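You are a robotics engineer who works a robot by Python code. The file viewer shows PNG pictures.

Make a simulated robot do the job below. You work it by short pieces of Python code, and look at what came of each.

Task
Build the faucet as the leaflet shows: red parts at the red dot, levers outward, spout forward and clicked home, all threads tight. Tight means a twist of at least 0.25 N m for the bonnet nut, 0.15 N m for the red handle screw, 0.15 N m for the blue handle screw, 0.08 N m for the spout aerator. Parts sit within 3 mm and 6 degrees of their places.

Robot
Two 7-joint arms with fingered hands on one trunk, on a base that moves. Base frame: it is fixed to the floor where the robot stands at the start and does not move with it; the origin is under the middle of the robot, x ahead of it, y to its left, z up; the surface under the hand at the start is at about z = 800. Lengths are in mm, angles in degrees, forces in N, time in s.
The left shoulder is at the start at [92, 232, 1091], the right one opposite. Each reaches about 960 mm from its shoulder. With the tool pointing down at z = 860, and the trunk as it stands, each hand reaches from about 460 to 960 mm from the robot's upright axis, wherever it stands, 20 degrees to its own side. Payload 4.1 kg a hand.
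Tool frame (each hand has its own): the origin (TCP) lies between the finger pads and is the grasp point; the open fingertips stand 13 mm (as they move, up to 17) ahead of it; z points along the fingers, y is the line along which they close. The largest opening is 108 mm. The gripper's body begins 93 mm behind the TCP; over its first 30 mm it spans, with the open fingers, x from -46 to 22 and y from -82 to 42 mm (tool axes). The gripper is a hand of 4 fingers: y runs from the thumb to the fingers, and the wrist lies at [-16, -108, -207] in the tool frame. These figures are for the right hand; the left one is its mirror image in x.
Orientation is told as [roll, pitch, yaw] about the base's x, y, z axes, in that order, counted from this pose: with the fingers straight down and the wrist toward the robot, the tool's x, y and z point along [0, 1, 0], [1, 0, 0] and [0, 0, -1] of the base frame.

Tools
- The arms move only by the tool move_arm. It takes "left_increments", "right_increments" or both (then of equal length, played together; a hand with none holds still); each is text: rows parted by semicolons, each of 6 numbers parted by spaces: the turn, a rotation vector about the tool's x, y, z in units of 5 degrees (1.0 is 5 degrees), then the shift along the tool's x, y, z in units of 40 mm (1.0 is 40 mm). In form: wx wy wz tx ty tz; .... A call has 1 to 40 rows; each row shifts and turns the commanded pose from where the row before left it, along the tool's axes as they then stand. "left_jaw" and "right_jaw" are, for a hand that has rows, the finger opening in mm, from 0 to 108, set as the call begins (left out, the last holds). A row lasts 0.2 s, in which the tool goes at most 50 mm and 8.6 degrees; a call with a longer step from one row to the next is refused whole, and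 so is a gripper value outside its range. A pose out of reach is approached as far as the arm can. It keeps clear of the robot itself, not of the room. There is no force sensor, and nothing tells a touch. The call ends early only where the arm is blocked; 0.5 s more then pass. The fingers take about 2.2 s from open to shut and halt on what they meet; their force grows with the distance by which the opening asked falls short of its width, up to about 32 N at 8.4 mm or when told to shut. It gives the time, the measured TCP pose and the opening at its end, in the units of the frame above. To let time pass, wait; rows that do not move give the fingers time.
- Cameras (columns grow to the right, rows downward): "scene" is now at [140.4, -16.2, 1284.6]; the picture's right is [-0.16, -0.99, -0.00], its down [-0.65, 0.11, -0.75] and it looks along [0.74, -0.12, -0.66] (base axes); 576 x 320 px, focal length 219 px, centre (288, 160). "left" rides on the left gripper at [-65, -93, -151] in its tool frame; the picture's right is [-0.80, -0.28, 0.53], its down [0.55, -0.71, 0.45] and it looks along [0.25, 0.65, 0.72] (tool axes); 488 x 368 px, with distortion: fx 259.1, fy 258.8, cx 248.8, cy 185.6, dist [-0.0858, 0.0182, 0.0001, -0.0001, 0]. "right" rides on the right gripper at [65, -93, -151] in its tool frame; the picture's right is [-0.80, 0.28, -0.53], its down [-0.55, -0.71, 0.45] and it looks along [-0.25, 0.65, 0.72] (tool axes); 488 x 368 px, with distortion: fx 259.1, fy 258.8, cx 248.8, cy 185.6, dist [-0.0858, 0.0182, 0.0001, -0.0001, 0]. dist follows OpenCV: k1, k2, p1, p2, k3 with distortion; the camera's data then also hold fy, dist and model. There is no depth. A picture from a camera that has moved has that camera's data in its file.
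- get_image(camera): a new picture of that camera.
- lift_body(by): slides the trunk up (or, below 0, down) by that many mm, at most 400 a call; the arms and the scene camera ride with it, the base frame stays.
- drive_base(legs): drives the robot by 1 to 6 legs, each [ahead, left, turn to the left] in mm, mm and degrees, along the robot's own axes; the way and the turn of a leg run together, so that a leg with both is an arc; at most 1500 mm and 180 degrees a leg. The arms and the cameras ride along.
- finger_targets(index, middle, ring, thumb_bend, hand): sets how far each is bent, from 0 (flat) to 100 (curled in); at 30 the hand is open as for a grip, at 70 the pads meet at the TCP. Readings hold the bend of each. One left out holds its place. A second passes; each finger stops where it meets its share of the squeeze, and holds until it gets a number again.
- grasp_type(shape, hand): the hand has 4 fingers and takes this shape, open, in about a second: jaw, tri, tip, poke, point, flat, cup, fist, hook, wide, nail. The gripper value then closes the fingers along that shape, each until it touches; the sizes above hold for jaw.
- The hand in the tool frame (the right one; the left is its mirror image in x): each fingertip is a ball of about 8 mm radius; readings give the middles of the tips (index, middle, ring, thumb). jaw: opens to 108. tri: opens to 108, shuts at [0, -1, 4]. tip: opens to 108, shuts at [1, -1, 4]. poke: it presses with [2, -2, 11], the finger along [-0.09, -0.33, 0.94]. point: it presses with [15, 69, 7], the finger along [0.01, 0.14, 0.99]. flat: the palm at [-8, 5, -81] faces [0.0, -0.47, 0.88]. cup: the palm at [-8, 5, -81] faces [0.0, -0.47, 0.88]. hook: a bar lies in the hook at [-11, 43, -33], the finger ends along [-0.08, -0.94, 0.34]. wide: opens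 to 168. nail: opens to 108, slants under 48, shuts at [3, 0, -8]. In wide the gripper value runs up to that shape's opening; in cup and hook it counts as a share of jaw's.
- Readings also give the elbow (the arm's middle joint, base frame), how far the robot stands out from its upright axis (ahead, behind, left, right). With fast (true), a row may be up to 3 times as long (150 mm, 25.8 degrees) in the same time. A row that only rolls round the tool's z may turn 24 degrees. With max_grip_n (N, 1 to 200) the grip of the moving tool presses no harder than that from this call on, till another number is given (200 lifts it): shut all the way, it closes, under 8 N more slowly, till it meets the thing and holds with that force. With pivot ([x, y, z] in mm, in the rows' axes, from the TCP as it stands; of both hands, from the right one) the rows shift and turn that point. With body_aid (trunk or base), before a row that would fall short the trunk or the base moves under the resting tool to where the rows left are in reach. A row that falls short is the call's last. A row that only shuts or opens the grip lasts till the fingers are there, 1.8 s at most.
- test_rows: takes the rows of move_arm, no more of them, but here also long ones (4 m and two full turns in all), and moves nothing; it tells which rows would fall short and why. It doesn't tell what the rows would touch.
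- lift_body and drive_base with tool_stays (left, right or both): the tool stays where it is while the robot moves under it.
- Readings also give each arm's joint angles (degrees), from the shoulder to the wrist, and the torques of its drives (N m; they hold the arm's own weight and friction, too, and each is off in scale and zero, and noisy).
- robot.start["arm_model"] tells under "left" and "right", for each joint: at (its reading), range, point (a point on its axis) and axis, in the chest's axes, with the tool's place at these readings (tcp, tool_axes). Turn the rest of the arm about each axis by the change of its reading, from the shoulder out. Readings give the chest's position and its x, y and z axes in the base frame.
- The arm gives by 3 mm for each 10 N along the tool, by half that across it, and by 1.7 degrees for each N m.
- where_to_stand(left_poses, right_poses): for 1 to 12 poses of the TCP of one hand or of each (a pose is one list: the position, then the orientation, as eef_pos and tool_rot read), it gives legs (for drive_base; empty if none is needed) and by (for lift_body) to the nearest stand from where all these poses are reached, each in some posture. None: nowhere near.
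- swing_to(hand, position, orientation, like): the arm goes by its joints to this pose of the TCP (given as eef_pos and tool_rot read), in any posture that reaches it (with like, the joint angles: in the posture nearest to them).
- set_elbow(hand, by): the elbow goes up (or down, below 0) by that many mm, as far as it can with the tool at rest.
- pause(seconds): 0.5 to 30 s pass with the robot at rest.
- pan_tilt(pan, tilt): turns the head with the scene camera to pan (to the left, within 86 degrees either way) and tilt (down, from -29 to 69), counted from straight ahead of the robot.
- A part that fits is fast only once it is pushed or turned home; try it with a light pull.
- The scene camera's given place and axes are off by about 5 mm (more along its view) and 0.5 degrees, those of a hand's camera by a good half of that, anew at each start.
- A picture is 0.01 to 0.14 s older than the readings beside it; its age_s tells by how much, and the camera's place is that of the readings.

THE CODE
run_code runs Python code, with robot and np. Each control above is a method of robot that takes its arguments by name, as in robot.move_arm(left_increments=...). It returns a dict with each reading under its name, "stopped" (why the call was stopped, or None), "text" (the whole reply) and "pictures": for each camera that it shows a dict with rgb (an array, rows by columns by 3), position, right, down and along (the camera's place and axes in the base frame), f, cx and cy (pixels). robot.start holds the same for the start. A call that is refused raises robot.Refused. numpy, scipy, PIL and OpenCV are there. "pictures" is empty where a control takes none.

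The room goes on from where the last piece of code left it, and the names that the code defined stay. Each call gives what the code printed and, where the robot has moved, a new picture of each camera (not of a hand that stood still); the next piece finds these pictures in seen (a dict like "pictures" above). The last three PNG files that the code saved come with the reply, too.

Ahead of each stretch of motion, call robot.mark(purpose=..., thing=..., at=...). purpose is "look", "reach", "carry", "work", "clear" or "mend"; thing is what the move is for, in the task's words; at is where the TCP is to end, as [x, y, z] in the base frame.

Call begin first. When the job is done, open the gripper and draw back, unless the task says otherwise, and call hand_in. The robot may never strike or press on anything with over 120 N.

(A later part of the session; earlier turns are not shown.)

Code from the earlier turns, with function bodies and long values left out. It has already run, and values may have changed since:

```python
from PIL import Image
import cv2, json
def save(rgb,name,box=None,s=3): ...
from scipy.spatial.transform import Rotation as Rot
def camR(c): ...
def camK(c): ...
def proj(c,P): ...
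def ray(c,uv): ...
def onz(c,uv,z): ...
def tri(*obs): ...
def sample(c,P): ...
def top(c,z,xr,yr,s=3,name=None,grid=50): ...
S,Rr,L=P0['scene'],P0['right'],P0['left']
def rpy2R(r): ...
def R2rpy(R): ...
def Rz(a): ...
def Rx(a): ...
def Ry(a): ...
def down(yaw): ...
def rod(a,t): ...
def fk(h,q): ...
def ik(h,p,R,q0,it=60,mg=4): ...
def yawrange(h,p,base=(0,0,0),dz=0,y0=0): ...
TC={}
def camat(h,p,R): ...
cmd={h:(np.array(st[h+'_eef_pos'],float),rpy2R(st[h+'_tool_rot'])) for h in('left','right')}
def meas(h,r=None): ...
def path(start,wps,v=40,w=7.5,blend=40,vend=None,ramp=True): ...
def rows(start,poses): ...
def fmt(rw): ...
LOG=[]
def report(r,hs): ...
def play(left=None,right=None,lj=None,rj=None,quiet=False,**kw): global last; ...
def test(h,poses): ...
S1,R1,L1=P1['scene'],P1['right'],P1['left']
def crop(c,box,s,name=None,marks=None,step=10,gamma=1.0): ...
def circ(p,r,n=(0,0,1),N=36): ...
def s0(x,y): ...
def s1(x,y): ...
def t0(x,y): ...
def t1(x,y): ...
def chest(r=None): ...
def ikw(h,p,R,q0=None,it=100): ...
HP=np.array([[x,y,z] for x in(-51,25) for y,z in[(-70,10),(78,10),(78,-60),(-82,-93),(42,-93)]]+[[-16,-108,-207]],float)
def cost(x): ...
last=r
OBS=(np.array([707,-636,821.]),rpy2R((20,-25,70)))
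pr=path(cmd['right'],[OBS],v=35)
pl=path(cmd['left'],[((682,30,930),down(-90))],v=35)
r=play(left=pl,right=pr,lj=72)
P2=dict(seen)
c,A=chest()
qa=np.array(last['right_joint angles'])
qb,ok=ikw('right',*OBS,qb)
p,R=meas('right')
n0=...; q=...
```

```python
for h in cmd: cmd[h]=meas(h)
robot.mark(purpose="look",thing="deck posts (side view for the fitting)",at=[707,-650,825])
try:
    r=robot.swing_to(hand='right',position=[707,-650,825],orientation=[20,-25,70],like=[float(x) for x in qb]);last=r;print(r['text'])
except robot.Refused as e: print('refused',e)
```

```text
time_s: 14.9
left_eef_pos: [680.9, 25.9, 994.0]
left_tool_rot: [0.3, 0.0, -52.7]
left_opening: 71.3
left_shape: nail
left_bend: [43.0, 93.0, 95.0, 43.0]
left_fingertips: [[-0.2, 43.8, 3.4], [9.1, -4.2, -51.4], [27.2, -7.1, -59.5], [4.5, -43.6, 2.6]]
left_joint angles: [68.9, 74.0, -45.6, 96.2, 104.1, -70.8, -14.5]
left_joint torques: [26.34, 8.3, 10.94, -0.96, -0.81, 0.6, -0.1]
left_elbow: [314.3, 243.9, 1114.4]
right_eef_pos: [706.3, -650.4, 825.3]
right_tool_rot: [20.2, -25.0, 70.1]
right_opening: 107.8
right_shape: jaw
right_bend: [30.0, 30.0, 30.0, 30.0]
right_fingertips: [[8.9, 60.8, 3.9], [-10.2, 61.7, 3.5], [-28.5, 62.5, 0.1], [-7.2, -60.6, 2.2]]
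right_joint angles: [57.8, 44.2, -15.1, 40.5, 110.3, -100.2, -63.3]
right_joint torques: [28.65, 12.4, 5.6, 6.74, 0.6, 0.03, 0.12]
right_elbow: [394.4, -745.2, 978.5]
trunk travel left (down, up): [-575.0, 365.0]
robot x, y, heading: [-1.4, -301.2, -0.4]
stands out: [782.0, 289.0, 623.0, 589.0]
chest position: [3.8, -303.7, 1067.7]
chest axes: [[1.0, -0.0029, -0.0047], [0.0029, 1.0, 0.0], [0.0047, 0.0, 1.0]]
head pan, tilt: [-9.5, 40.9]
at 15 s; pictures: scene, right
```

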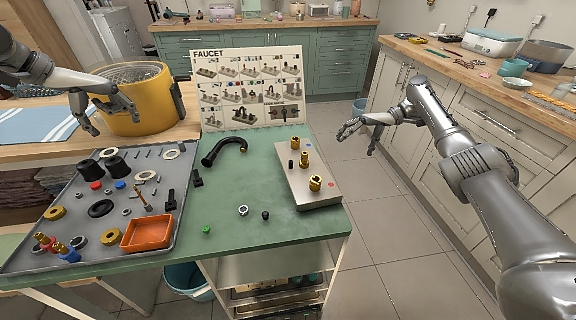

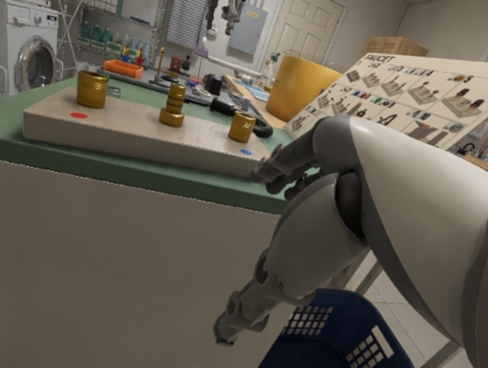

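```python
def grab(cam,n=4):
    cs=[robot.get_image(camera=cam)['pictures'][cam] for i in range(n)]
    c=dict(cs[-1]);c['rgb']=np.mean([np.asarray(x['rgb'],np.float32) for x in cs],0);return c
def play(left=None,right=None,lj=None,rj=None,quiet=False,check=True,**kw):
    global last
    ps={h:list(x) for h,x in(('left',left),('right',right)) if x is not None}
    N=max(len(x) for x in ps.values())
    for h in ps: ps[h]+= [ps[h][-1]]*(N-len(ps[h]))
    for i in range(0,N,40):
        a={h+'_increments':fmt(rows(cmd[h],ps[h][i:i+40])) for h in ps}
        if check:
            t=robot.test_rows(**a,**({'pivot':kw['pivot']} if 'pivot' in kw else {}))['text']
            if 'short' in t: raise RuntimeError(t)
        a.update(kw)
        if i==0:
            if lj is not None:a['left_jaw']=lj
            if rj is not None:a['right_jaw']=rj
        r=robot.move_arm(**a);last=r;LOG.append(r['text'])
        for h in ps: cmd[h]=ps[h][min(i+40,N)-1]
        if r['stopped'] or 'out of reach' in r['text']:
            print(r['text']);report(r,ps)
            for h in ps: cmd[h]=meas(h)
            raise RuntimeError('stopped')
    if not quiet: report(r,ps)
    return r
cmd['right']=(np.array([707,-650,825.]),OBS[1]);cmd['left']=meas('left')
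O1=grab('right');L2=grab('left');print(O1['position'],L2['position'])
crop(O1,(10,50,290,180),5,'a.png');crop(P2['right'],(10,110,240,240),6,'b.png');crop(L2,(190,150,488,368),5,'c.png');
```

```text
[ 645.4 -791.6  935.3] [ 570.3   60.6 1144.3]
at 15 s; pictures: a.png, b.png, c.png
```

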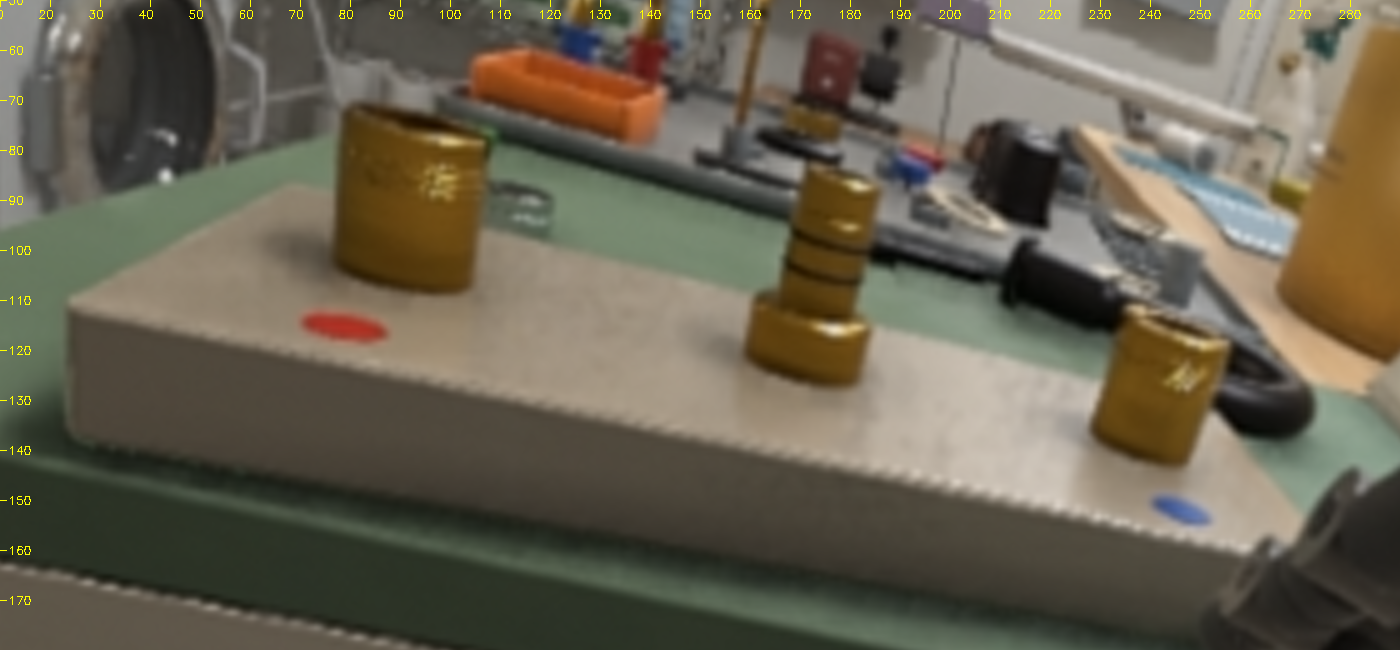

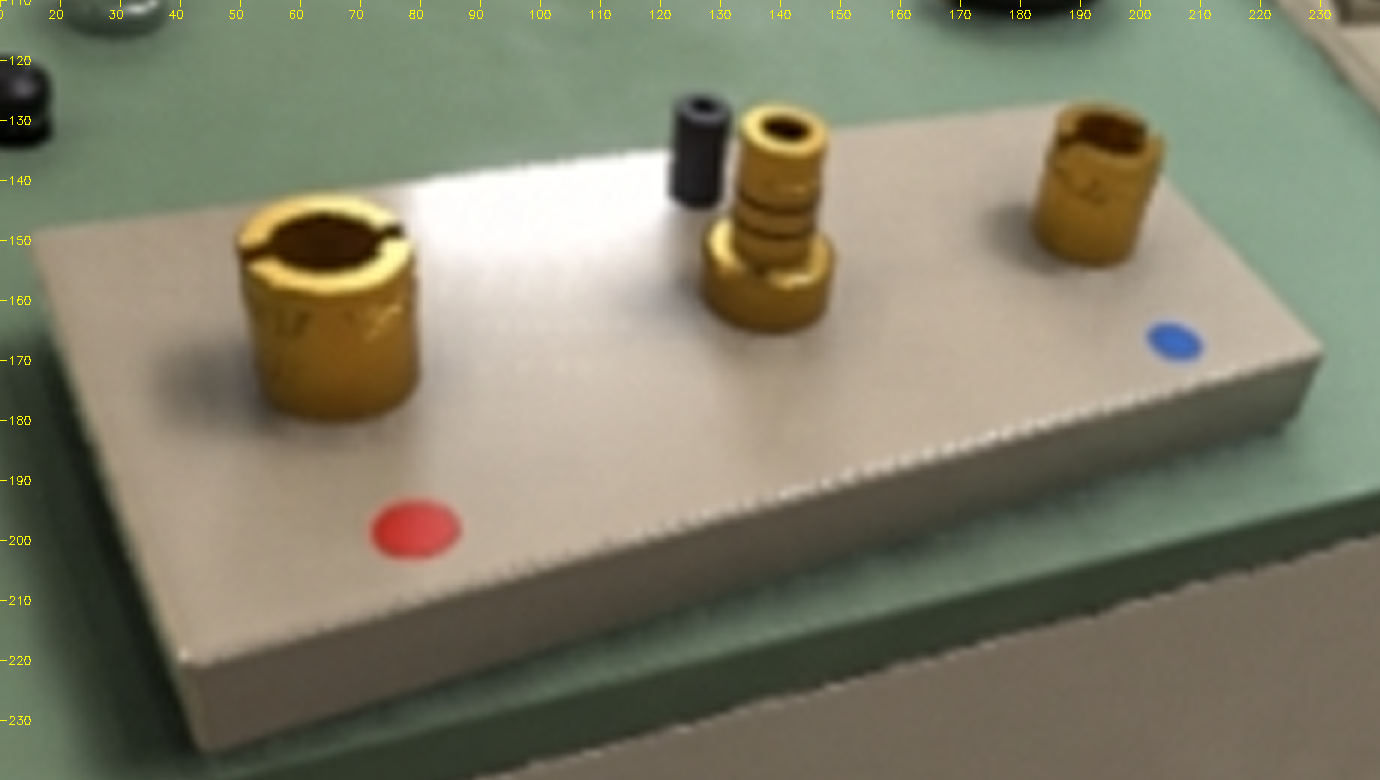

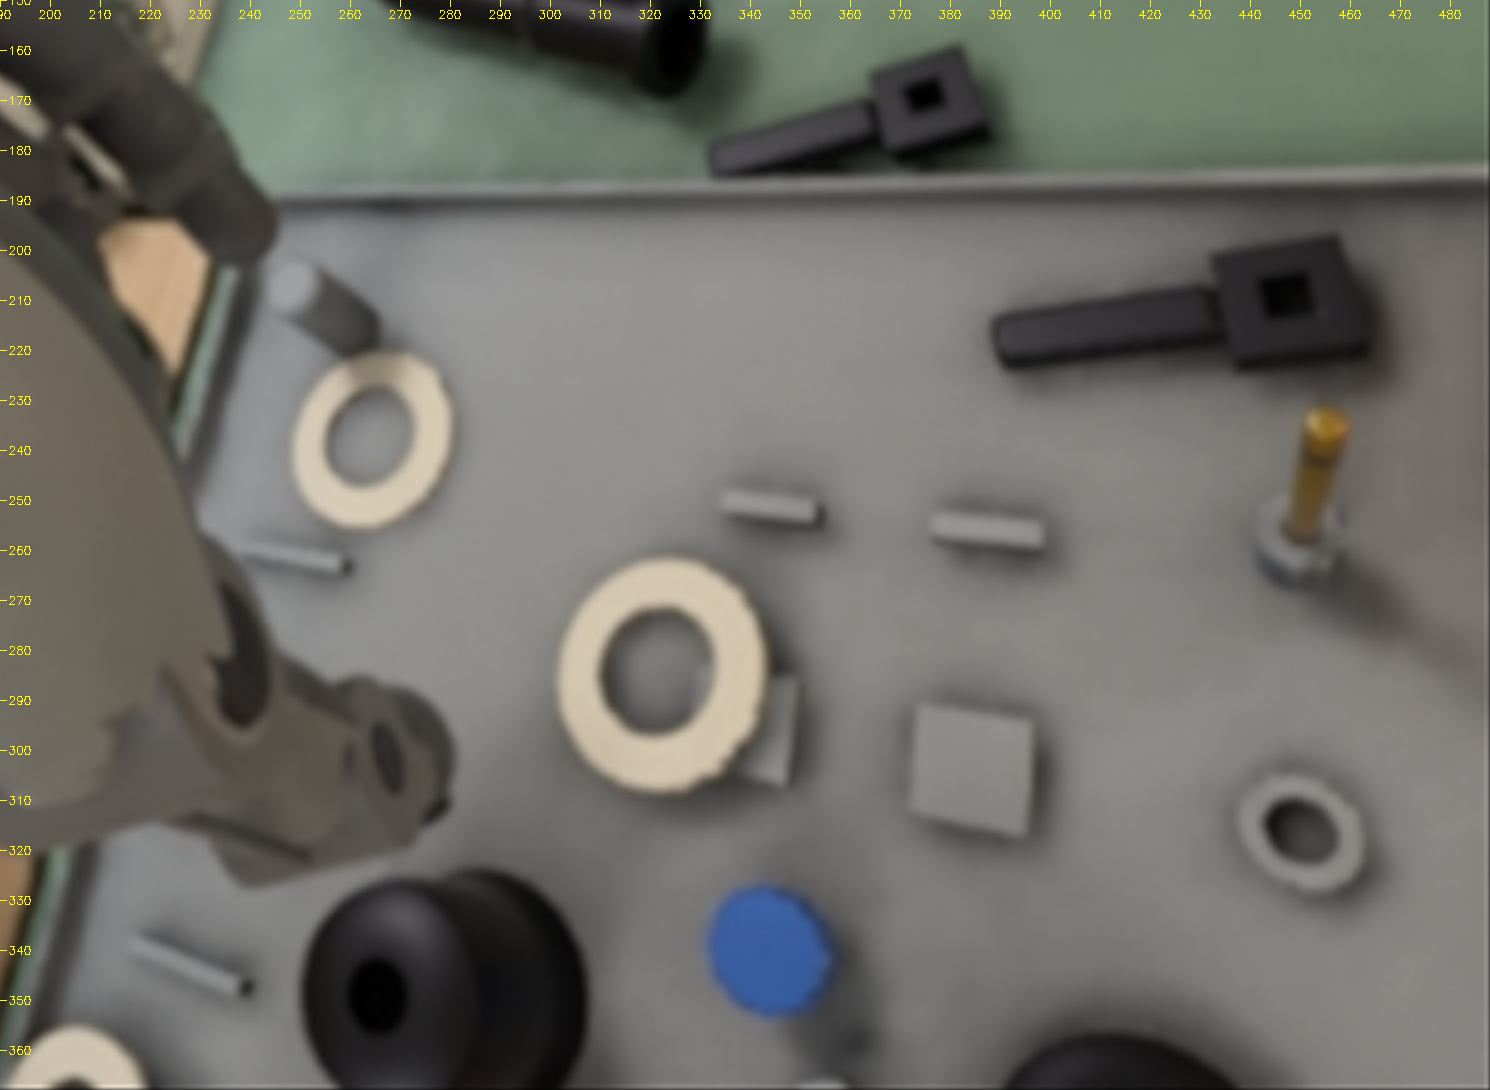

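```python
robot.mark(purpose="reach",thing="first washer",at=[683,31,865])
r=play(left=path(cmd['left'],[((683,31,865),down(-90))],v=35))
L3=grab('left');print(L3['position'],camat('left',*meas('left'))['position'],camat('left',*cmd['left'])['position'])
crop(L3,(190,150,488,368),5,'c.png');
```

```text
left t 17.4 pos [680.4  27.1 867.5] rot [-0.2, 0.0, -89.9] err [-2.6 -3.9  2.5] [-0.   0.2  0.1] open 71.3 q [ 63  62 -45  78 114 -84 -62] 
[ 615.1  122.6 1018.9] [ 616.27  119.89 1018.92] [ 618.5  123.9 1016.2]
at 17 s; pictures: scene, left, c.png
```

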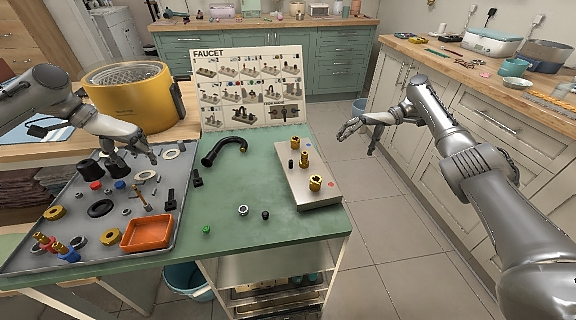

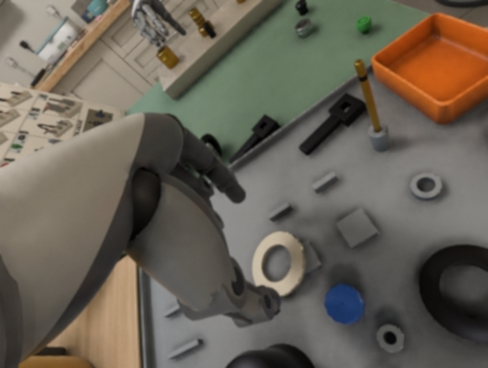

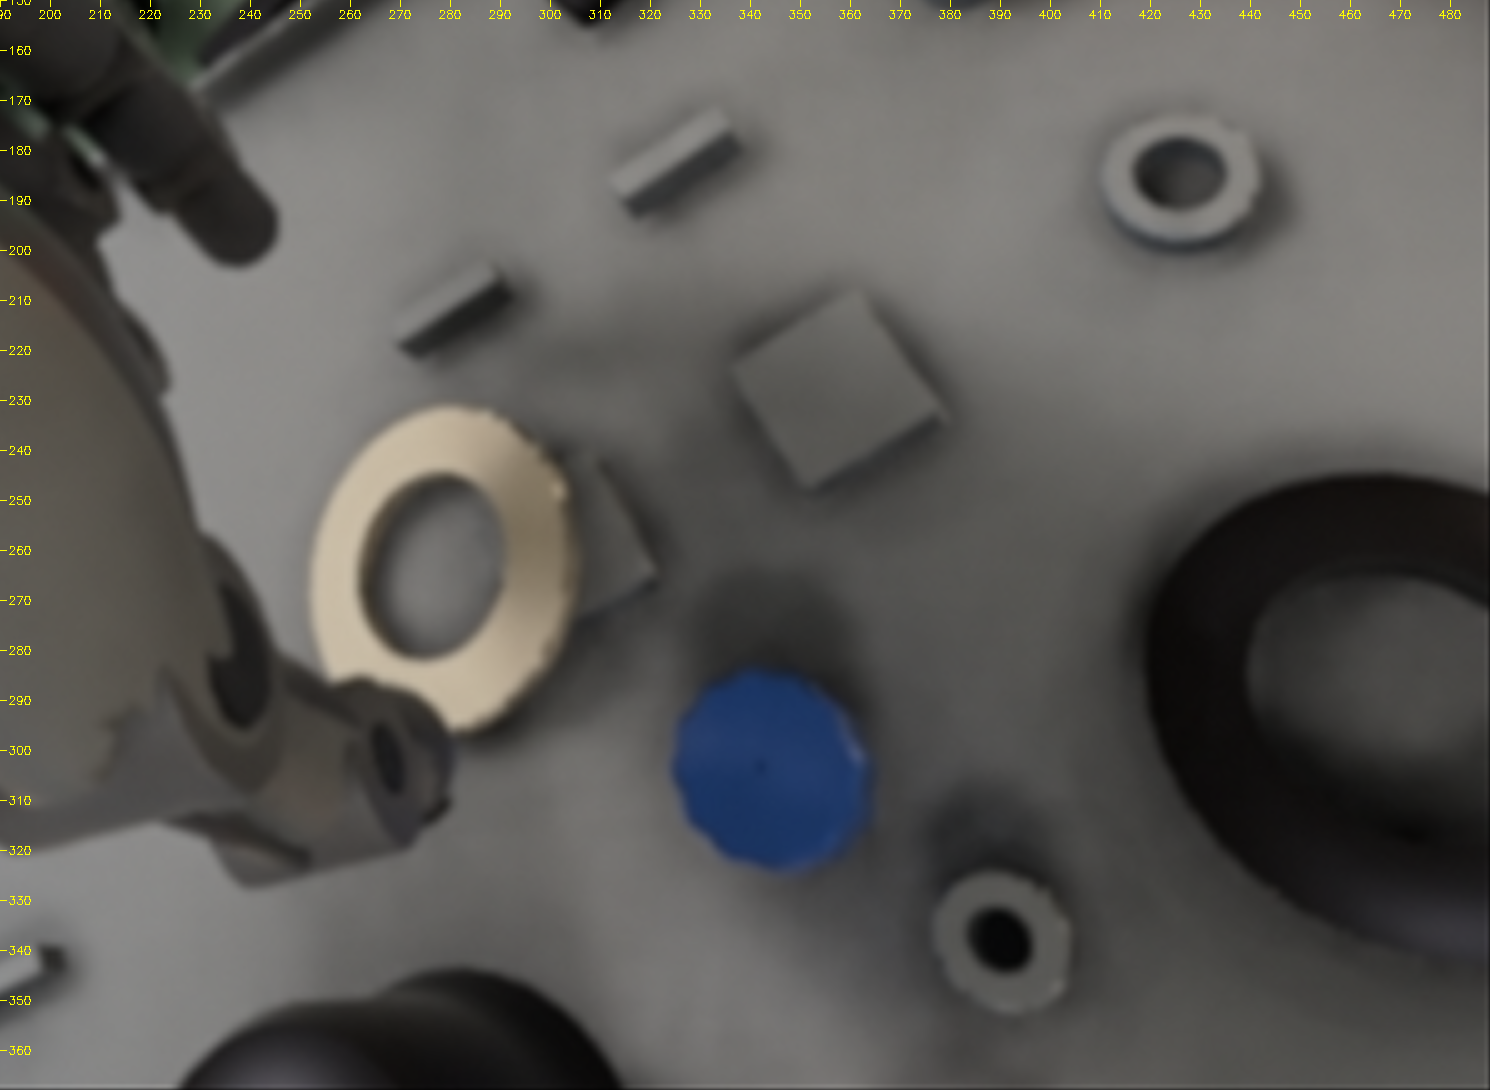

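```python
print('row8',pl[7][0],R2rpy(pl[7][1]))
from scipy.optimize import least_squares
from scipy.ndimage import map_coordinates, gaussian_filter
def gray(c): return np.asarray(c['rgb'],np.float32).mean(2)
def chan(c,w): return np.asarray(c['rgb'],np.float32)@np.array(w,np.float32)
def edges(c,P,img,sign,k=3,thr=4,closed=True,keep=None):
    """P: 3D curve; returns edge pixels, normals, indices. normal points away from the curve's centre; sign=-1: darker outside"""
    uv=proj(c,P);t=(np.roll(uv,-1,0)-np.roll(uv,1,0)) if closed else np.gradient(uv,axis=0)
    n=np.c_[t[:,1],-t[:,0]];n/=np.linalg.norm(n,axis=1,keepdims=True)+1e-9
    if closed and np.sum((uv-uv.mean(0))*n)<0:n=-n
    s=np.arange(-k-1,k+1.01,0.125);out=[];ns=[];idx=[]
    for i in range(len(uv)):
        if keep is not None and not keep[i]:continue
        q=uv[i]+s[:,None]*n[i]
        if q.min()<1 or q[:,0].max()>img.shape[1]-1 or q[:,1].max()>img.shape[0]-1:continue
        f=map_coordinates(img,[q[:,1]-0.5,q[:,0]-0.5],order=1)
        g=(f[16:]-f[:-16])/2;g=np.abs(g) if sign==0 else g*sign
        j=g.argmax()
        if g[j]<thr or j==0 or j==len(g)-1:continue
        m=g>0.7*g[j];a=j
        while a>0 and m[a-1]:a-=1
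        b=j
        while b<len(g)-1 and m[b+1]:b+=1
        w=g[a:b+1]-0.7*g[j];so=(s[8:-8][a:b+1]*w).sum()/w.sum()
        out.append(uv[i]+so*n[i]);ns.append(n[i]);idx.append(i)
    return np.array(out).reshape(-1,2),np.array(ns).reshape(-1,2),np.array(idx,int)
def nrm(a,b): n=np.array([a,b,1.]);return n/np.linalg.norm(n)
def blob(c,uv,w=(1,0,-1),thr=15,r=45):
    img=chan(c,w);m=(img>thr).astype(np.uint8);n,lab=cv2.connectedComponents(m)
    return lab
def fitring(c,x,ro,ri,img=None,it=4,fixr=True,keepf=None):
    img=chan(c,(0.8,0.3,-0.6)) if img is None else img;x=np.array(x,float)
    for k in (6,3,2,2)[:it]:
        E=[]
        for rr,sg in((ro,-1),(ri,1)):
            P=circ(x[:3],rr,nrm(*x[3:5]),72);E.append((rr,)+edges(c,P,img,sg,k,3,keep=None if keepf is None else keepf(proj(c,P))))
        def f(y): return np.concatenate([((proj(c,circ(y[:3],rr+(y[5] if j else 0),nrm(*y[3:5]),72))[i]-e)*n).sum(1) for j,(rr,e,n,i) in enumerate(E)]+[(y[3:5]-x[3:5])*3])
        o=least_squares(f,np.r_[x[:5],0],loss='soft_l1',f_scale=0.3);x=o.x[:5]
    return x,o.x[5],np.sqrt(np.mean(o.fun**2)),len(o.fun)
for n,c,uv in(('L',L,(335.5,287)),('L1',L1,(333,287.5)),('L2',L2,(322,284.5)),('L3',L3,(277,264))):
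    p=onz(c,uv,807);print(n,fitring(c,np.r_[p,0.25,-0.1],28.5,16.3))
for n,c,uv in(('L',L,(333.5,217.5)),('L1',L1,(331,219)),('L2',L2,(264.3,237.7))):
    p=onz(c,uv,803);print('B',n,fitring(c,np.r_[p,0,0],28.5,16.3))
print(tri((L1,(333,287.5)),(L2,(321.8,284.3)),(L3,(276.5,263.3))))
```

```text
row8 [678.17  23.71 993.88] [  0.     0.1  -52.58]
L (array([689.33,  33.26, 807.9 ,   0.18,  -0.08]), np.float64(-0.2907325434540297), np.float64(0.15190035577646763), 146)
L1 (array([687.92,  33.08, 810.2 ,   0.18,  -0.07]), np.float64(-0.2921215423614819), np.float64(0.12842985722346914), 146)
L2 (array([688.08,  32.45, 811.52,   0.19,  -0.07]), np.float64(-0.24136564798209068), np.float64(0.17916745682926916), 146)
L3 (array([689.31,  31.24, 813.41,   0.18,  -0.06]), np.float64(-0.021420463232002328), np.float64(0.35955054761562055), 137)
B L (array([793.42, -18.45, 802.47,   0.02,  -0.  ]), np.float64(0.07701671348317451), np.float64(0.10087561056907764), 146)
B L1 (array([792.73, -18.29, 803.48,   0.  ,  -0.01]), np.float64(0.10512879597195154), np.float64(0.12126266353255225), 146)
B L2 (array([794.3 , -19.96, 802.75,   0.  ,   0.01]), np.float64(0.28505992157054816), np.float64(0.12287248869573819), 146)
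(array([686.91,  32.55, 814.8 ]), [0.65, 0.6, 1.73])
at 17 s; pictures: none, as the robot has not moved
```

```python
def toolcam(h,c):
    d=dict(c);d['position']=TC[h][0];d['right'],d['down'],d['along']=TC[h][1].T;return d
def sph(c,p,r,N=40):
    v=np.array(p)-c['position'];D=np.linalg.norm(v);v/=D
    return circ(np.array(p)-v*r*r/D,r*np.sqrt(1-r*r/D/D),v,N)
T3=toolcam('left',L3);ft=np.array(last['left_fingertips'])
a=crop(T3,(200,160,300,340),6,None,[(sph(T3,p,8),(0,255,255)) for p in ft[[0,3]]],gamma=0.7)
T1=toolcam('left',L1);ft1=np.array(robot.start['left_fingertips'])
b=crop(T1,(180,130,300,360),6*180/230,None,[(sph(T1,p,8),(0,255,255)) for p in ft1],gamma=0.7)
Image.fromarray(np.hstack([a[:1078],b[:1078]])).save('a.png')
crop(L3,(120,0,400,160),5,'b.png',gamma=0.8);crop(L2,(225,0,488,125),5,'c.png',gamma=0.8);
```

```text
at 17 s; pictures: a.png, b.png, c.png
```

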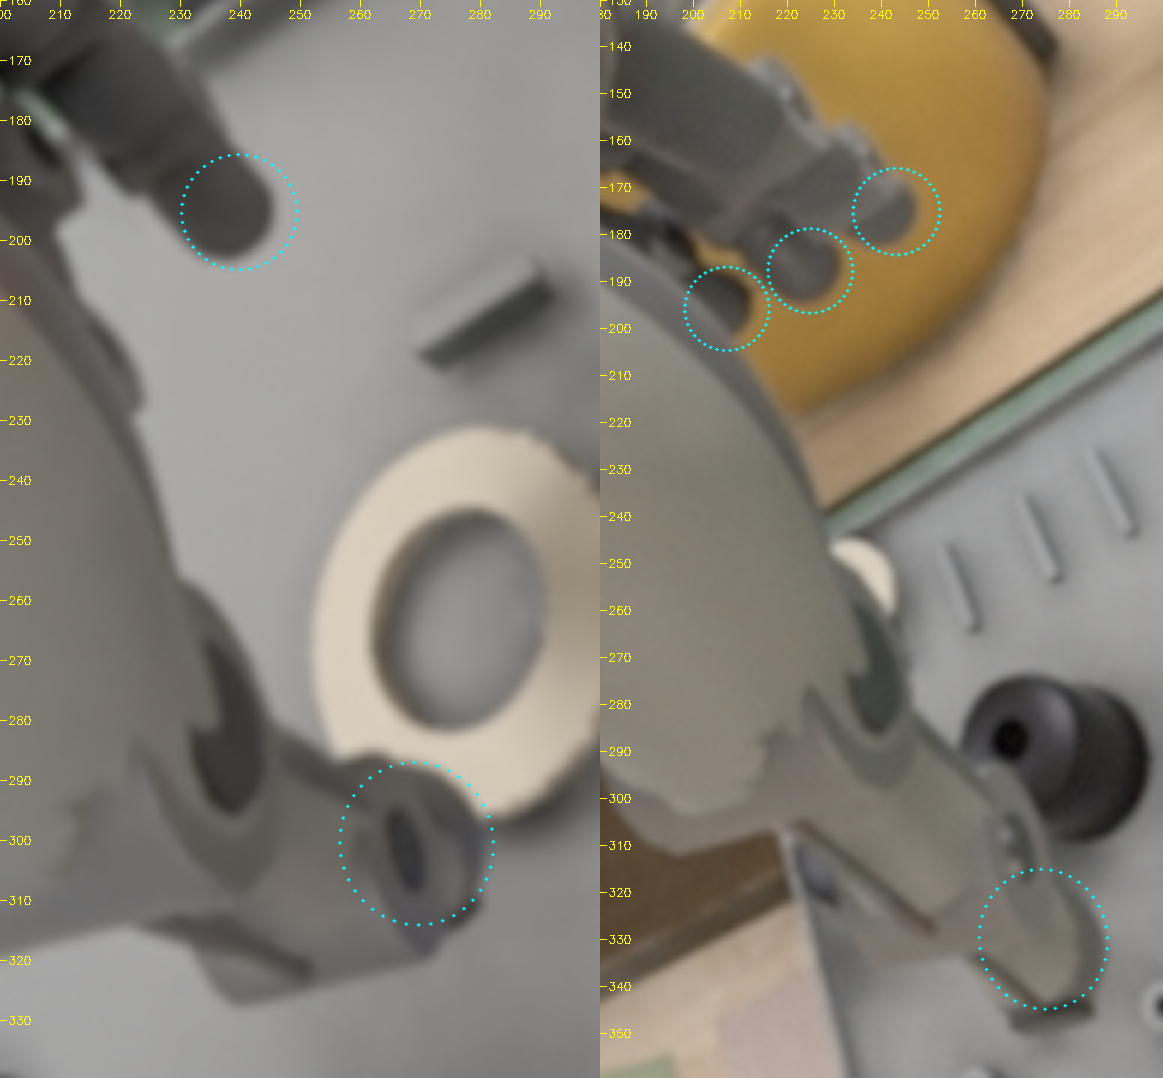

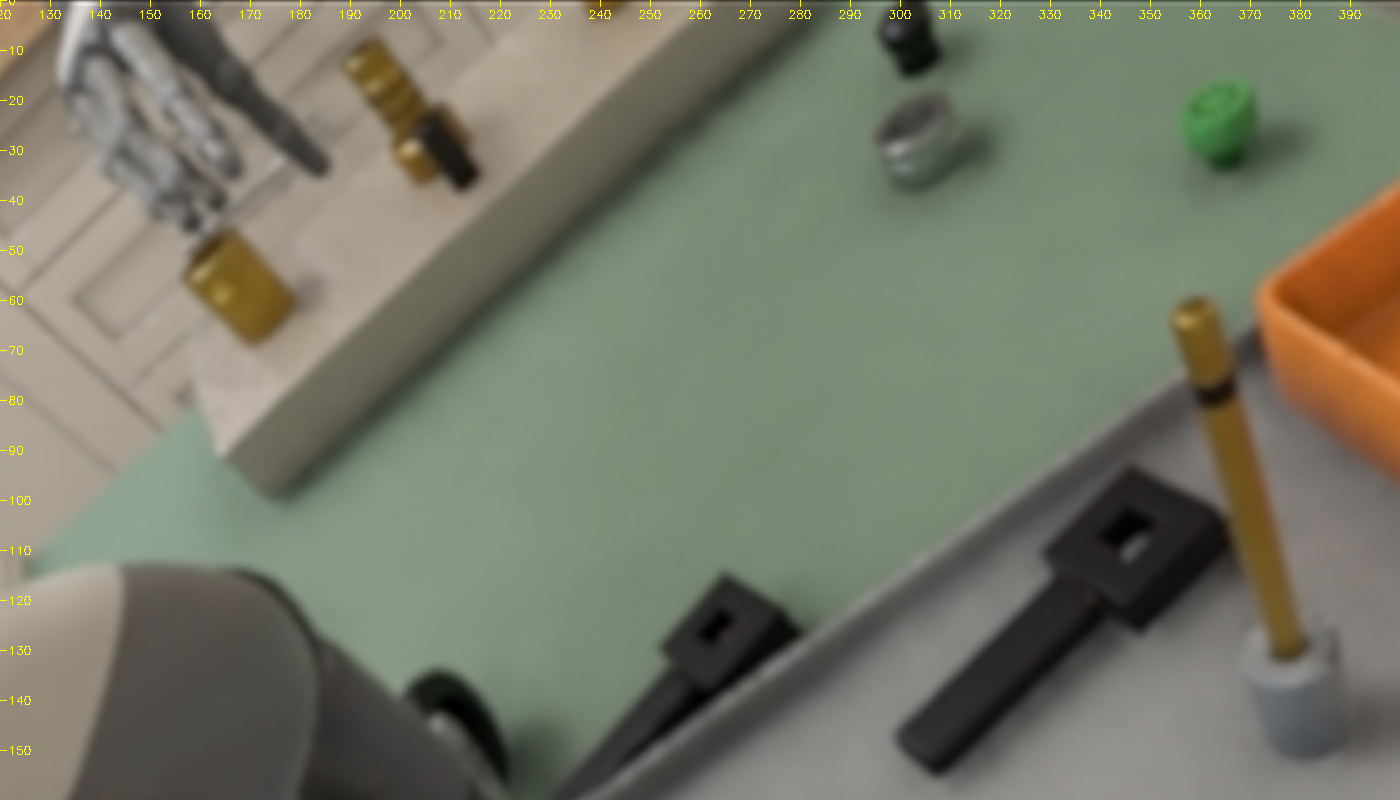

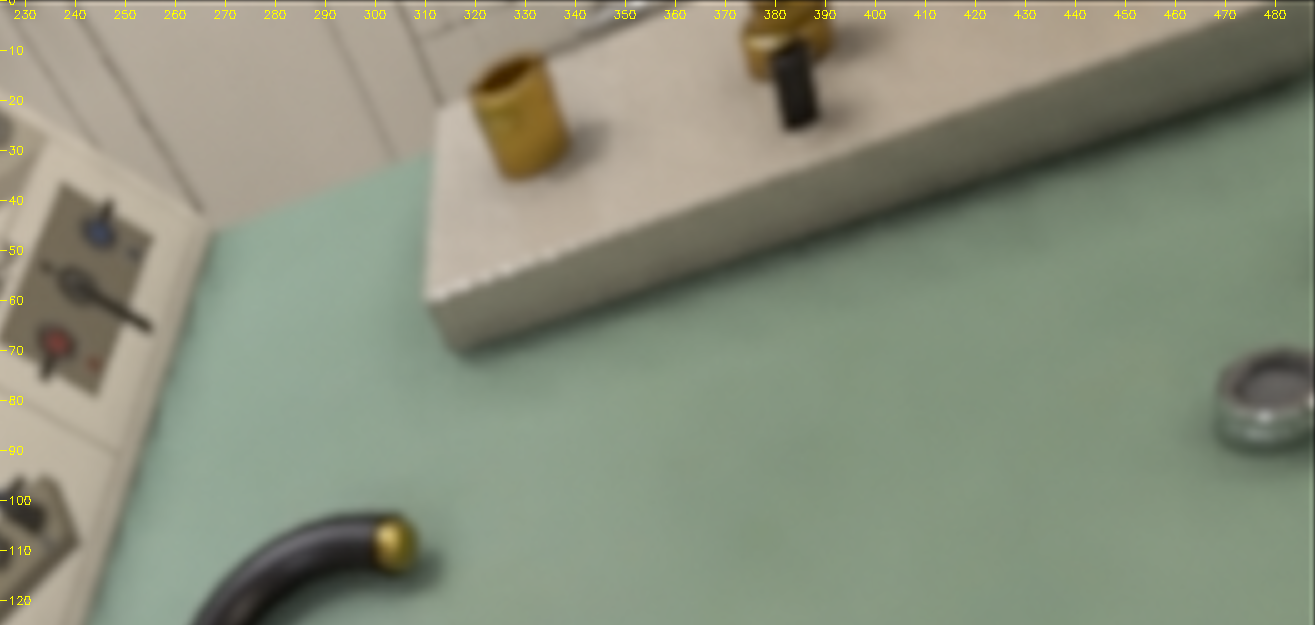

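```python
VIEWS={'S':('scene',S),'S1':('scene',S1),'L':('left',L),'L1':('left',L1),'L2':('left',L2),'L3':('left',L3),'R':('right',Rr),'R2':('right',P2['right']),'O1':('right',O1)}
OB={
'L3':dict(h1=(426.0,184.8),h2=(390.0,337.8),scrB=(342.2,303.2),pNR=(361.4,207.8),pFR=(336.2,224.0),pFL=(351.6,248.0),pNL=(379.0,232.4),lev1=(345.4,106.4),lev2=(263.0,125.2),dFL=(164.4,91.4),dFLb=(175.6,100),rod=(359.0,63.0),aer=(302.6,24.0),postB=(161.6,51.0)),
'L2':dict(h1=(450.4,316.2),lev1=(447.4,209.0),lev2=(374.8,169.0),scrB=(343.2,339.8),pNR=(396.6,293.6),pFR=(373.8,290.6),pFL=(371.8,312.4),pNL=(395.4,317.4),rod=(455.2,235.0),gp=(248.6,207.2),bell2=(265.4,349.2),dFL=(310.0,60.4),dFLb=(317.4,71.0),dFR=(312.8,21.6),postB=(326.6,14.8),aer=(480.4,76.0)),
'L1':dict(h2=(300.2,344.2),h3=(259.7,363.0),scrB=(311.2,326.2),pFR=(355.8,325.0),pFL=(341.2,332.7),pNL=(351.2,350.0),pNR=(365.5,342.5),gp=(337.7,192.3),bell2=(267.7,287.5)),
'L':{},
'R2':dict(rd=(79.3,198.3),bd=(205.8,167.0),postR=(64.3,150.5),postB=(194.8,132.2),postC=(140.8,131.3),guide=(127.2,127.5),dNR=(41.3,220.8),dFR=(230.7,168.3),dNL=(15,149),dNRb=(43.8,235.8)),
'O1':dict(rd=(78.8,115.6),bd=(246.2,152.0),postR=(93.0,74.6),postC=(178.4,85.6),postB=(245.4,114.6),dNR=(23.6,111.4),dNRb=(24,138),dNL=(67,87.2)),
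'R':dict(rd=(186.4,287.9),bd=(216.0,202.4),postR=(167.1,274.0),postB=(203.6,184.6),postC=(189.1,221.9),guide=(164.7,215.1),dFL=(177.1,163.3),dFR=(226.6,191.0),dNL=(111.7,289.3),dNR=(186.0,316.4)),
'S':dict(wA=s0(770,355),wB=s0(884,203),wC=s0(414,187),bell2=s0(542,230),bell1=s0(345,247),scrB=s0(627,416),scrR=s0(447,420),rod=s0(893,408),lev1=s0(1070,555),lev2=s0(1186,396),h1=s0(758,612),nutL=s0(233,607),nutR=s0(741,773),cartR=s0(321,749),cartB=s0(497,818),ring=s0(553,585),
   rd=t0(1446,287),bd=t0(1253,109),postR=t0(1404,259),postB=t0(1210,78),postC=t0(1303,141),guide=t0(1234,178),aer=t0(1068,397),knob=t0(1183,417),green=t0(938,483),dNL=t0(1326,380),dNR=t0(1524,337),dFL=t0(1083,102)),
'S1':dict(wA=s1(1018,316),wB=s1(1202,169),wC=s1(768,155),bell2=s1(790,207),bell1=s1(595,226),scrB=s1(843,374),scrR=s1(672,378),rod=s1(940,390),lev1=s1(1192,515),lev2=s1(1386,355),h1=s1(885,567),nutL=s1(377,569),nutR=s1(773,733),cartR=s1(264,730),cartB=s1(396,798),ring=s1(708,540),
   rd=t1(1126,472),bd=t1(946,159),postR=t1(1005,430),postB=t1(842,106),postC=t1(917,221),guide=t1(805,284),aer=t1(427,668),knob=t1(603,704),green=t1(130,826),dNL=t1(858,638),dNR=t1(1222,562),dFL=t1(672,146))}
for n,uv in(('L',(335.5,287)),('L1',(333,287.5)),('L2',(322,284.5)),('L3',(277,264))):
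    c=VIEWS[n][1];OB[n]['wA']=tuple(proj(c,fitring(c,np.r_[onz(c,uv,809),0.2,-0.07],28.5,16.3)[0][:3]))
for n,uv in(('L',(333.5,217.5)),('L1',(331,219)),('L2',(264.3,237.7))):
    c=VIEWS[n][1];OB[n]['wB']=tuple(proj(c,fitring(c,np.r_[onz(c,uv,803),0,0],28.5,16.3)[0][:3]))
def adj(c,d):
    """d: shift (camera axes, mm), turn (camera axes, deg)"""
    o=dict(c);M=camR(c);o['position']=c['position']+M@d[:3];o['right'],o['down'],o['along']=(M@Rot.from_rotvec(np.radians(d[3:])).as_matrix()).T;return o
def orth(c):
    o=dict(c);o['right'],o['down'],o['along']=Rot.from_matrix(camR(c)).as_matrix().T;return o
TIPOBS=[(np.array([-0.2,43.8,3.4]),(237.3,195.0))]
def BA():
    names=sorted({k for v in OB.values() for k in v if sum(k in w for w in OB.values())>1});vs=list(VIEWS);cams=['left','right','scene']
    X0=np.array([tri(*[(VIEWS[v][1],OB[v][k]) for v in vs if k in OB[v]])[0] for k in names])
    def un(x): return x[:18].reshape(3,6),x[18:18+6*len(vs)].reshape(-1,6),x[18+6*len(vs):].reshape(-1,3)+X0
    def f(x):
        m,d,X=un(x);r=[(m/np.array([[2,2,3,.3,.3,.3],[2,2,3,.3,.3,.3],[4,4,6,.5,.5,.5]])).ravel(),(d/[1.1,1.1,1.1,.08,.08,.08]).ravel()]
        for i,v in enumerate(vs):
            c=adj(orth(VIEWS[v][1]),m[cams.index(VIEWS[v][0])]+d[i]);ks=[k for k in OB[v] if k in names]
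            r.append(((proj(c,X[[names.index(k) for k in ks]])-np.array([OB[v][k] for k in ks]))/0.35).ravel())
        for p,uv in TIPOBS: r.append((proj(adj(toolcam('left',L3),m[0]),p)-uv)/1.0)
        return np.concatenate(r)
    o=least_squares(f,np.zeros(18+6*len(vs)+3*len(names)),loss='soft_l1',f_scale=2);m,d,X=un(o.x)
    print('rms',np.sqrt(np.mean(o.fun**2)));print(m);print({v:np.round(d[i],2).tolist() for i,v in enumerate(vs)})
    return dict(zip(cams,m)),dict(zip(vs,d)),dict(zip(names,X))
MNT,DV,LM=BA()
for k,v in LM.items():print(k,v,end='; ')
```

```text
rms 0.5087720503379725
[[ 0.75  0.99  2.26  0.19  0.21  0.21]
 [-0.69  0.49 -0.93  0.28  0.28 -0.01]
 [-0.23 -4.15  2.16  0.43 -0.16 -0.26]]
{'S': [0.21, 0.19, -0.02, -0.0, -0.01, -0.07], 'S1': [-0.23, -0.48, 0.09, 0.01, 0.01, 0.06], 'L': [-0.21, 0.59, -0.28, -0.02, -0.0, 0.01], 'L1': [-0.23, 0.3, 0.05, -0.01, -0.01, 0.01], 'L2': [-0.42, -0.32, 0.1, -0.0, -0.03, -0.03], 'L3': [0.13, -0.51, 0.39, 0.05, 0.04, 0.03], 'R': [0.4, -0.54, -0.25, 0.02, 0.02, 0.01], 'R2': [-0.49, -0.36, 0.38, 0.04, -0.02, -0.02], 'O1': [-0.12, 1.15, -0.26, -0.04, 0.02, 0.0]}
aer [ 510.54 -261.22  817.04]; bd [ 732.03 -487.39  833.93]; bell1 [718.07 188.37 862.99]; bell2 [719.14 114.64 861.09]; cartB [441.11 102.26 871.44]; cartR [470.48 152.79 872.94]; dFL [ 764.36 -371.77  831.37]; dFLb [ 759.5  -368.24  805.15]; dFR [ 776.54 -499.09  833.44]; dNL [ 487.92 -399.5   831.46]; dNR [ 501.13 -527.19  831.58]; dNRb [ 500.16 -526.36  803.85]; gp [806.63 -54.95 843.43]; green [ 466.54 -172.68  816.64]; guide [ 628.24 -407.27  861.83]; h1 [554.6   38.51 813.12]; h2 [634.52 114.15 818.33]; knob [ 486.86 -317.1   817.48]; lev1 [556.4  -71.02 818.83]; lev2 [ 637.12 -129.05  814.17]; nutL [574.95 212.94 823.35]; nutR [481.26  43.   822.35]; pFL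 [626.26  51.1  812.91]; pFR [626.67  27.55 812.57]; pNL [602.66  50.2  809.78]; pNR [602.94  26.66 812.61]; postB [ 726.49 -439.64  870.1 ]; postC [ 632.13 -448.61  882.76]; postR [ 537.52 -458.88  868.91]; rd [ 542.83 -506.81  833.58]; ring [577.98 109.24 813.36]; rod [555.3  -16.24 900.1 ]; scrB [649.96  85.03 824.4 ]; scrR [658.82 152.43 824.  ]; wA [686.93  31.58 814.93]; wB [789.1  -19.67 808.88]; wC [824.41 188.18 815.93];
at 17 s; pictures: none, as the robot has not moved
```

```python
cmd['left']=(np.array([680.3,28.8,865]),cmd['left'][1])
def grab(cam,n=4):
    cs=[robot.get_image(camera=cam)['pictures'][cam] for i in range(n)]
    c=dict(cs[-1]);c['rgb']=np.mean([np.asarray(x['rgb'],np.float32) for x in cs],0);c['raw']={k:c[k] for k in('position','right','down','along')}
    if cam!='scene': c['tcp']=meas(cam);c['cmd']=cmd[cam];c['tips']=np.array(last[cam+'_fingertips'])
    c['cam']=cam
    return adj(orth(c),MNT[cam])
def cor(v): return adj(orth(VIEWS[v][1]),MNT[VIEWS[v][0]]+DV[v])
O2=grab('right');S2=grab('scene')
p,R=meas('left');tips=p+np.array(last['left_fingertips'])@R.T
crop(O2,(160,0,270,110),9,'a.png',[(sph(O2,t,8,16),(0,255,255)) for t in tips],gamma=0.7)
crop(S2,(50,100,190,195),9,'b.png',[(sph(S2,t,8,12),(0,255,255)) for t in tips],gamma=0.8)
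for v in('L','L1','L2','L3'):
    c=cor(v);print(fitring(c,np.r_[LM['wA'],0.18,-0.07],28.2,16.0))
```

```text
(array([688.43,  32.38, 809.83,   0.18,  -0.08]), np.float64(-0.15971968275637397), np.float64(0.15194488554720814), 146)
(array([687.55,  32.06, 812.06,   0.18,  -0.07]), np.float64(-0.16171109666872763), np.float64(0.12805224058099499), 146)
(array([687.58,  31.52, 812.79,   0.19,  -0.07]), np.float64(-0.11104355185131771), np.float64(0.1800351449893667), 146)
(array([687.77,  30.57, 812.92,   0.18,  -0.06]), np.float64(0.10468675014651638), np.float64(0.363341094106344), 137)
at 17 s; pictures: a.png, b.png
```

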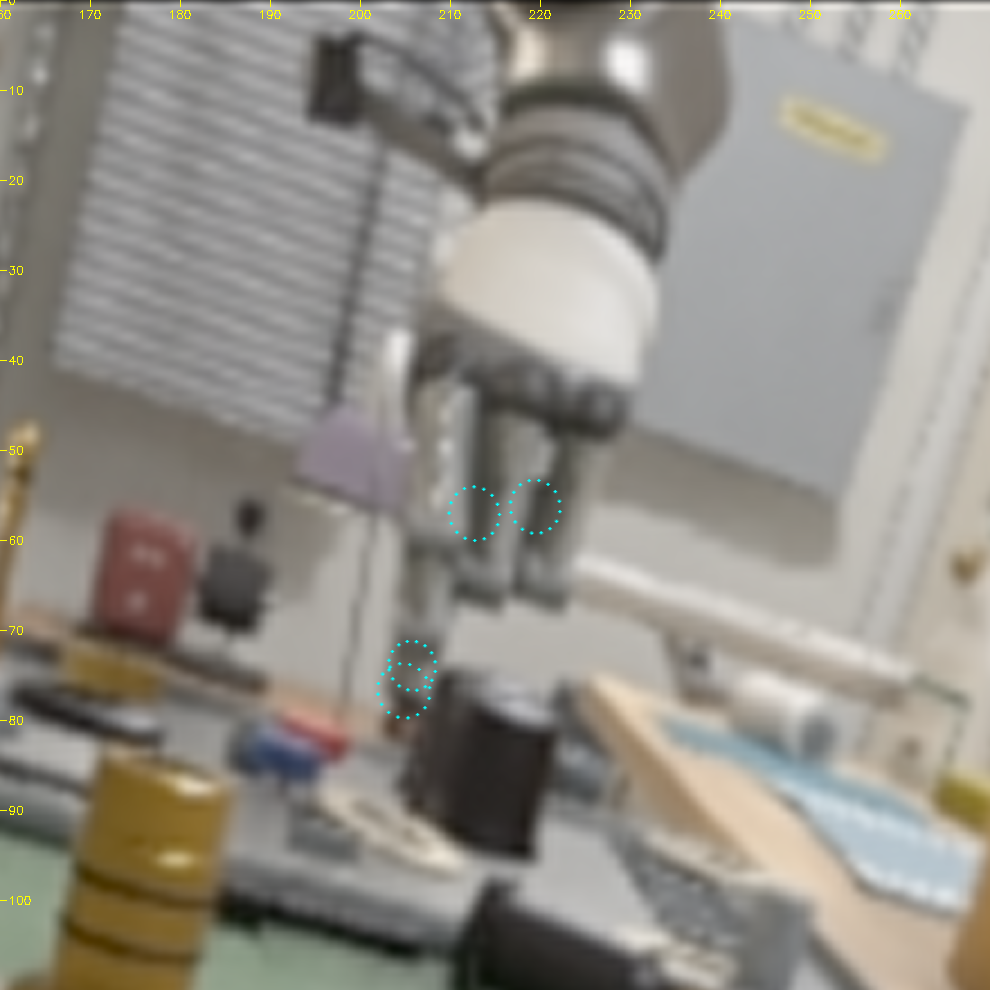

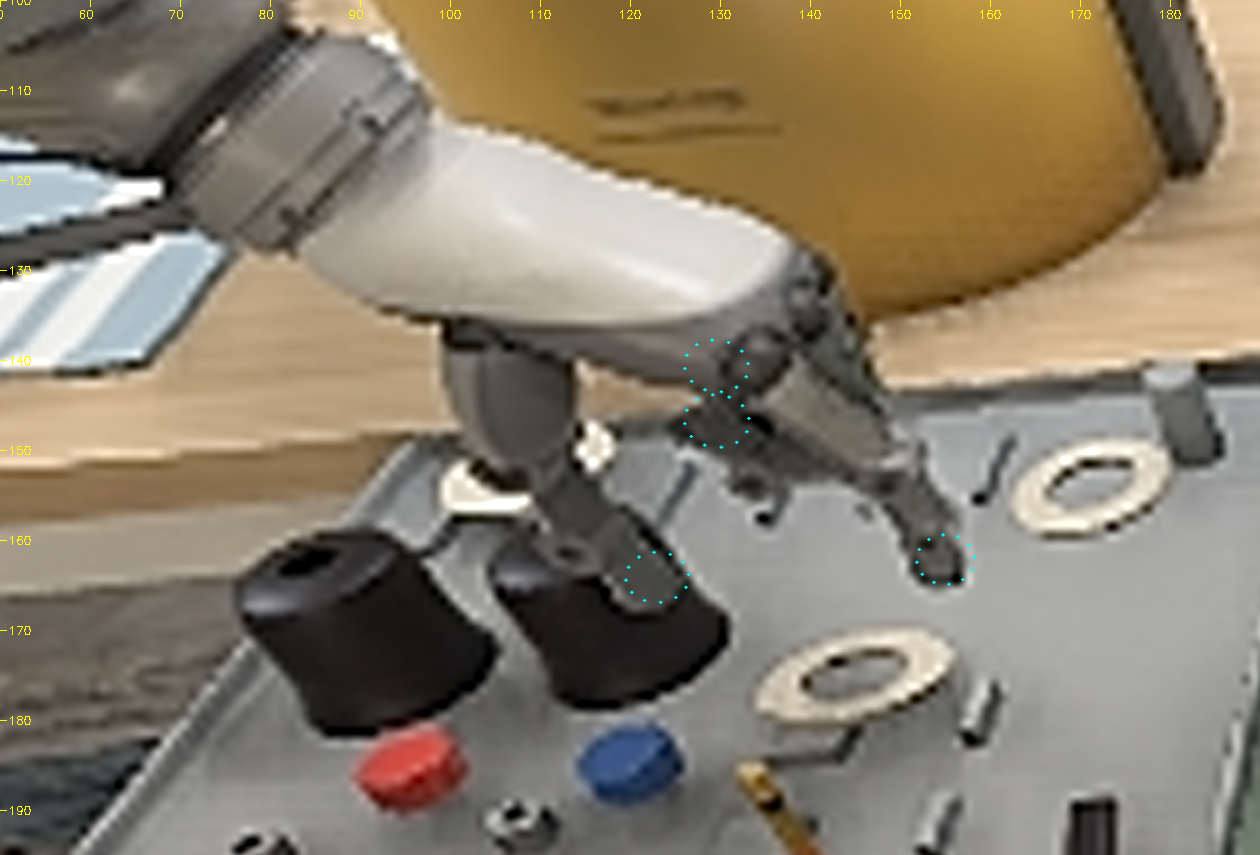

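```python
def pose(pt,R,off=(0,0,0)): return (np.array(pt,float)-R@np.array(off,float),R)
def tilt(n,R):
    """turn R the least way so that its -z lies along n"""
    n=np.array(n,float);n/=np.linalg.norm(n);a=np.cross(-R[:,2],n);s=np.linalg.norm(a)
    return R if s<1e-9 else Rot.from_rotvec(a/s*np.arctan2(s,-R[:,2]@n)).as_matrix()@R
Rg=tilt((0.06,-0.05,1),down(-85));G=pose((687.7,31.2,815),Rg,(2,0,3))
robot.mark(purpose="reach",thing="first washer",at=G[0].tolist())
r=play(left=path(cmd['left'],[(G[0]+[0,0,22],Rg),G],v=14,blend=10),lj=68)
print(r['left_fingertips'])
L4=grab('left');p,R=meas('left');tips=p+np.array(last['left_fingertips'])@R.T;print(tips,L4['position']-adj(camat('left',p,R),MNT['left'])['position'])
def keepL(uv): return (uv[:,0]>236)&(uv[:,1]<272)&(uv[:,1]>205)
x=fitring(L4,np.r_[687.7,31.2,813,0.18,-0.07],28.2,16.0,keepf=keepL);print(x)
crop(L4,(190,170,330,330),7,'a.png',[(sph(L4,t,7,20),(0,255,255)) for t in tips[[0,3]]]+[(circ(x[0][:3],28.2,nrm(*x[0][3:])),(255,0,0))],gamma=0.7);
```

```text
left t 18.9 pos [685.2  31.  818.7] rot [-3.3, 3.1, -85.1] err [-0.69  0.13  0.6 ] [-0.06  0.12 -0.01] open 68.6 q [ 61  59 -48  76 110 -82 -58] 
[[-0.1, 41.6, 3.0], [10.0, -4.5, -49.5], [27.2, -7.1, -59.5], [4.6, -42.7, 0.8]]
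[[688.46 -10.25 813.47]
 [697.83  33.94 867.71]
 [715.33  37.56 876.83]
 [686.08  73.93 819.95]] [0.59 0.27 0.54]
(array([687.23,  31.67, 815.88,   0.12,  -0.06]), np.float64(-0.45728465880255714), np.float64(0.4460994875720156), 86)
at 19 s; pictures: scene, left, a.png
```

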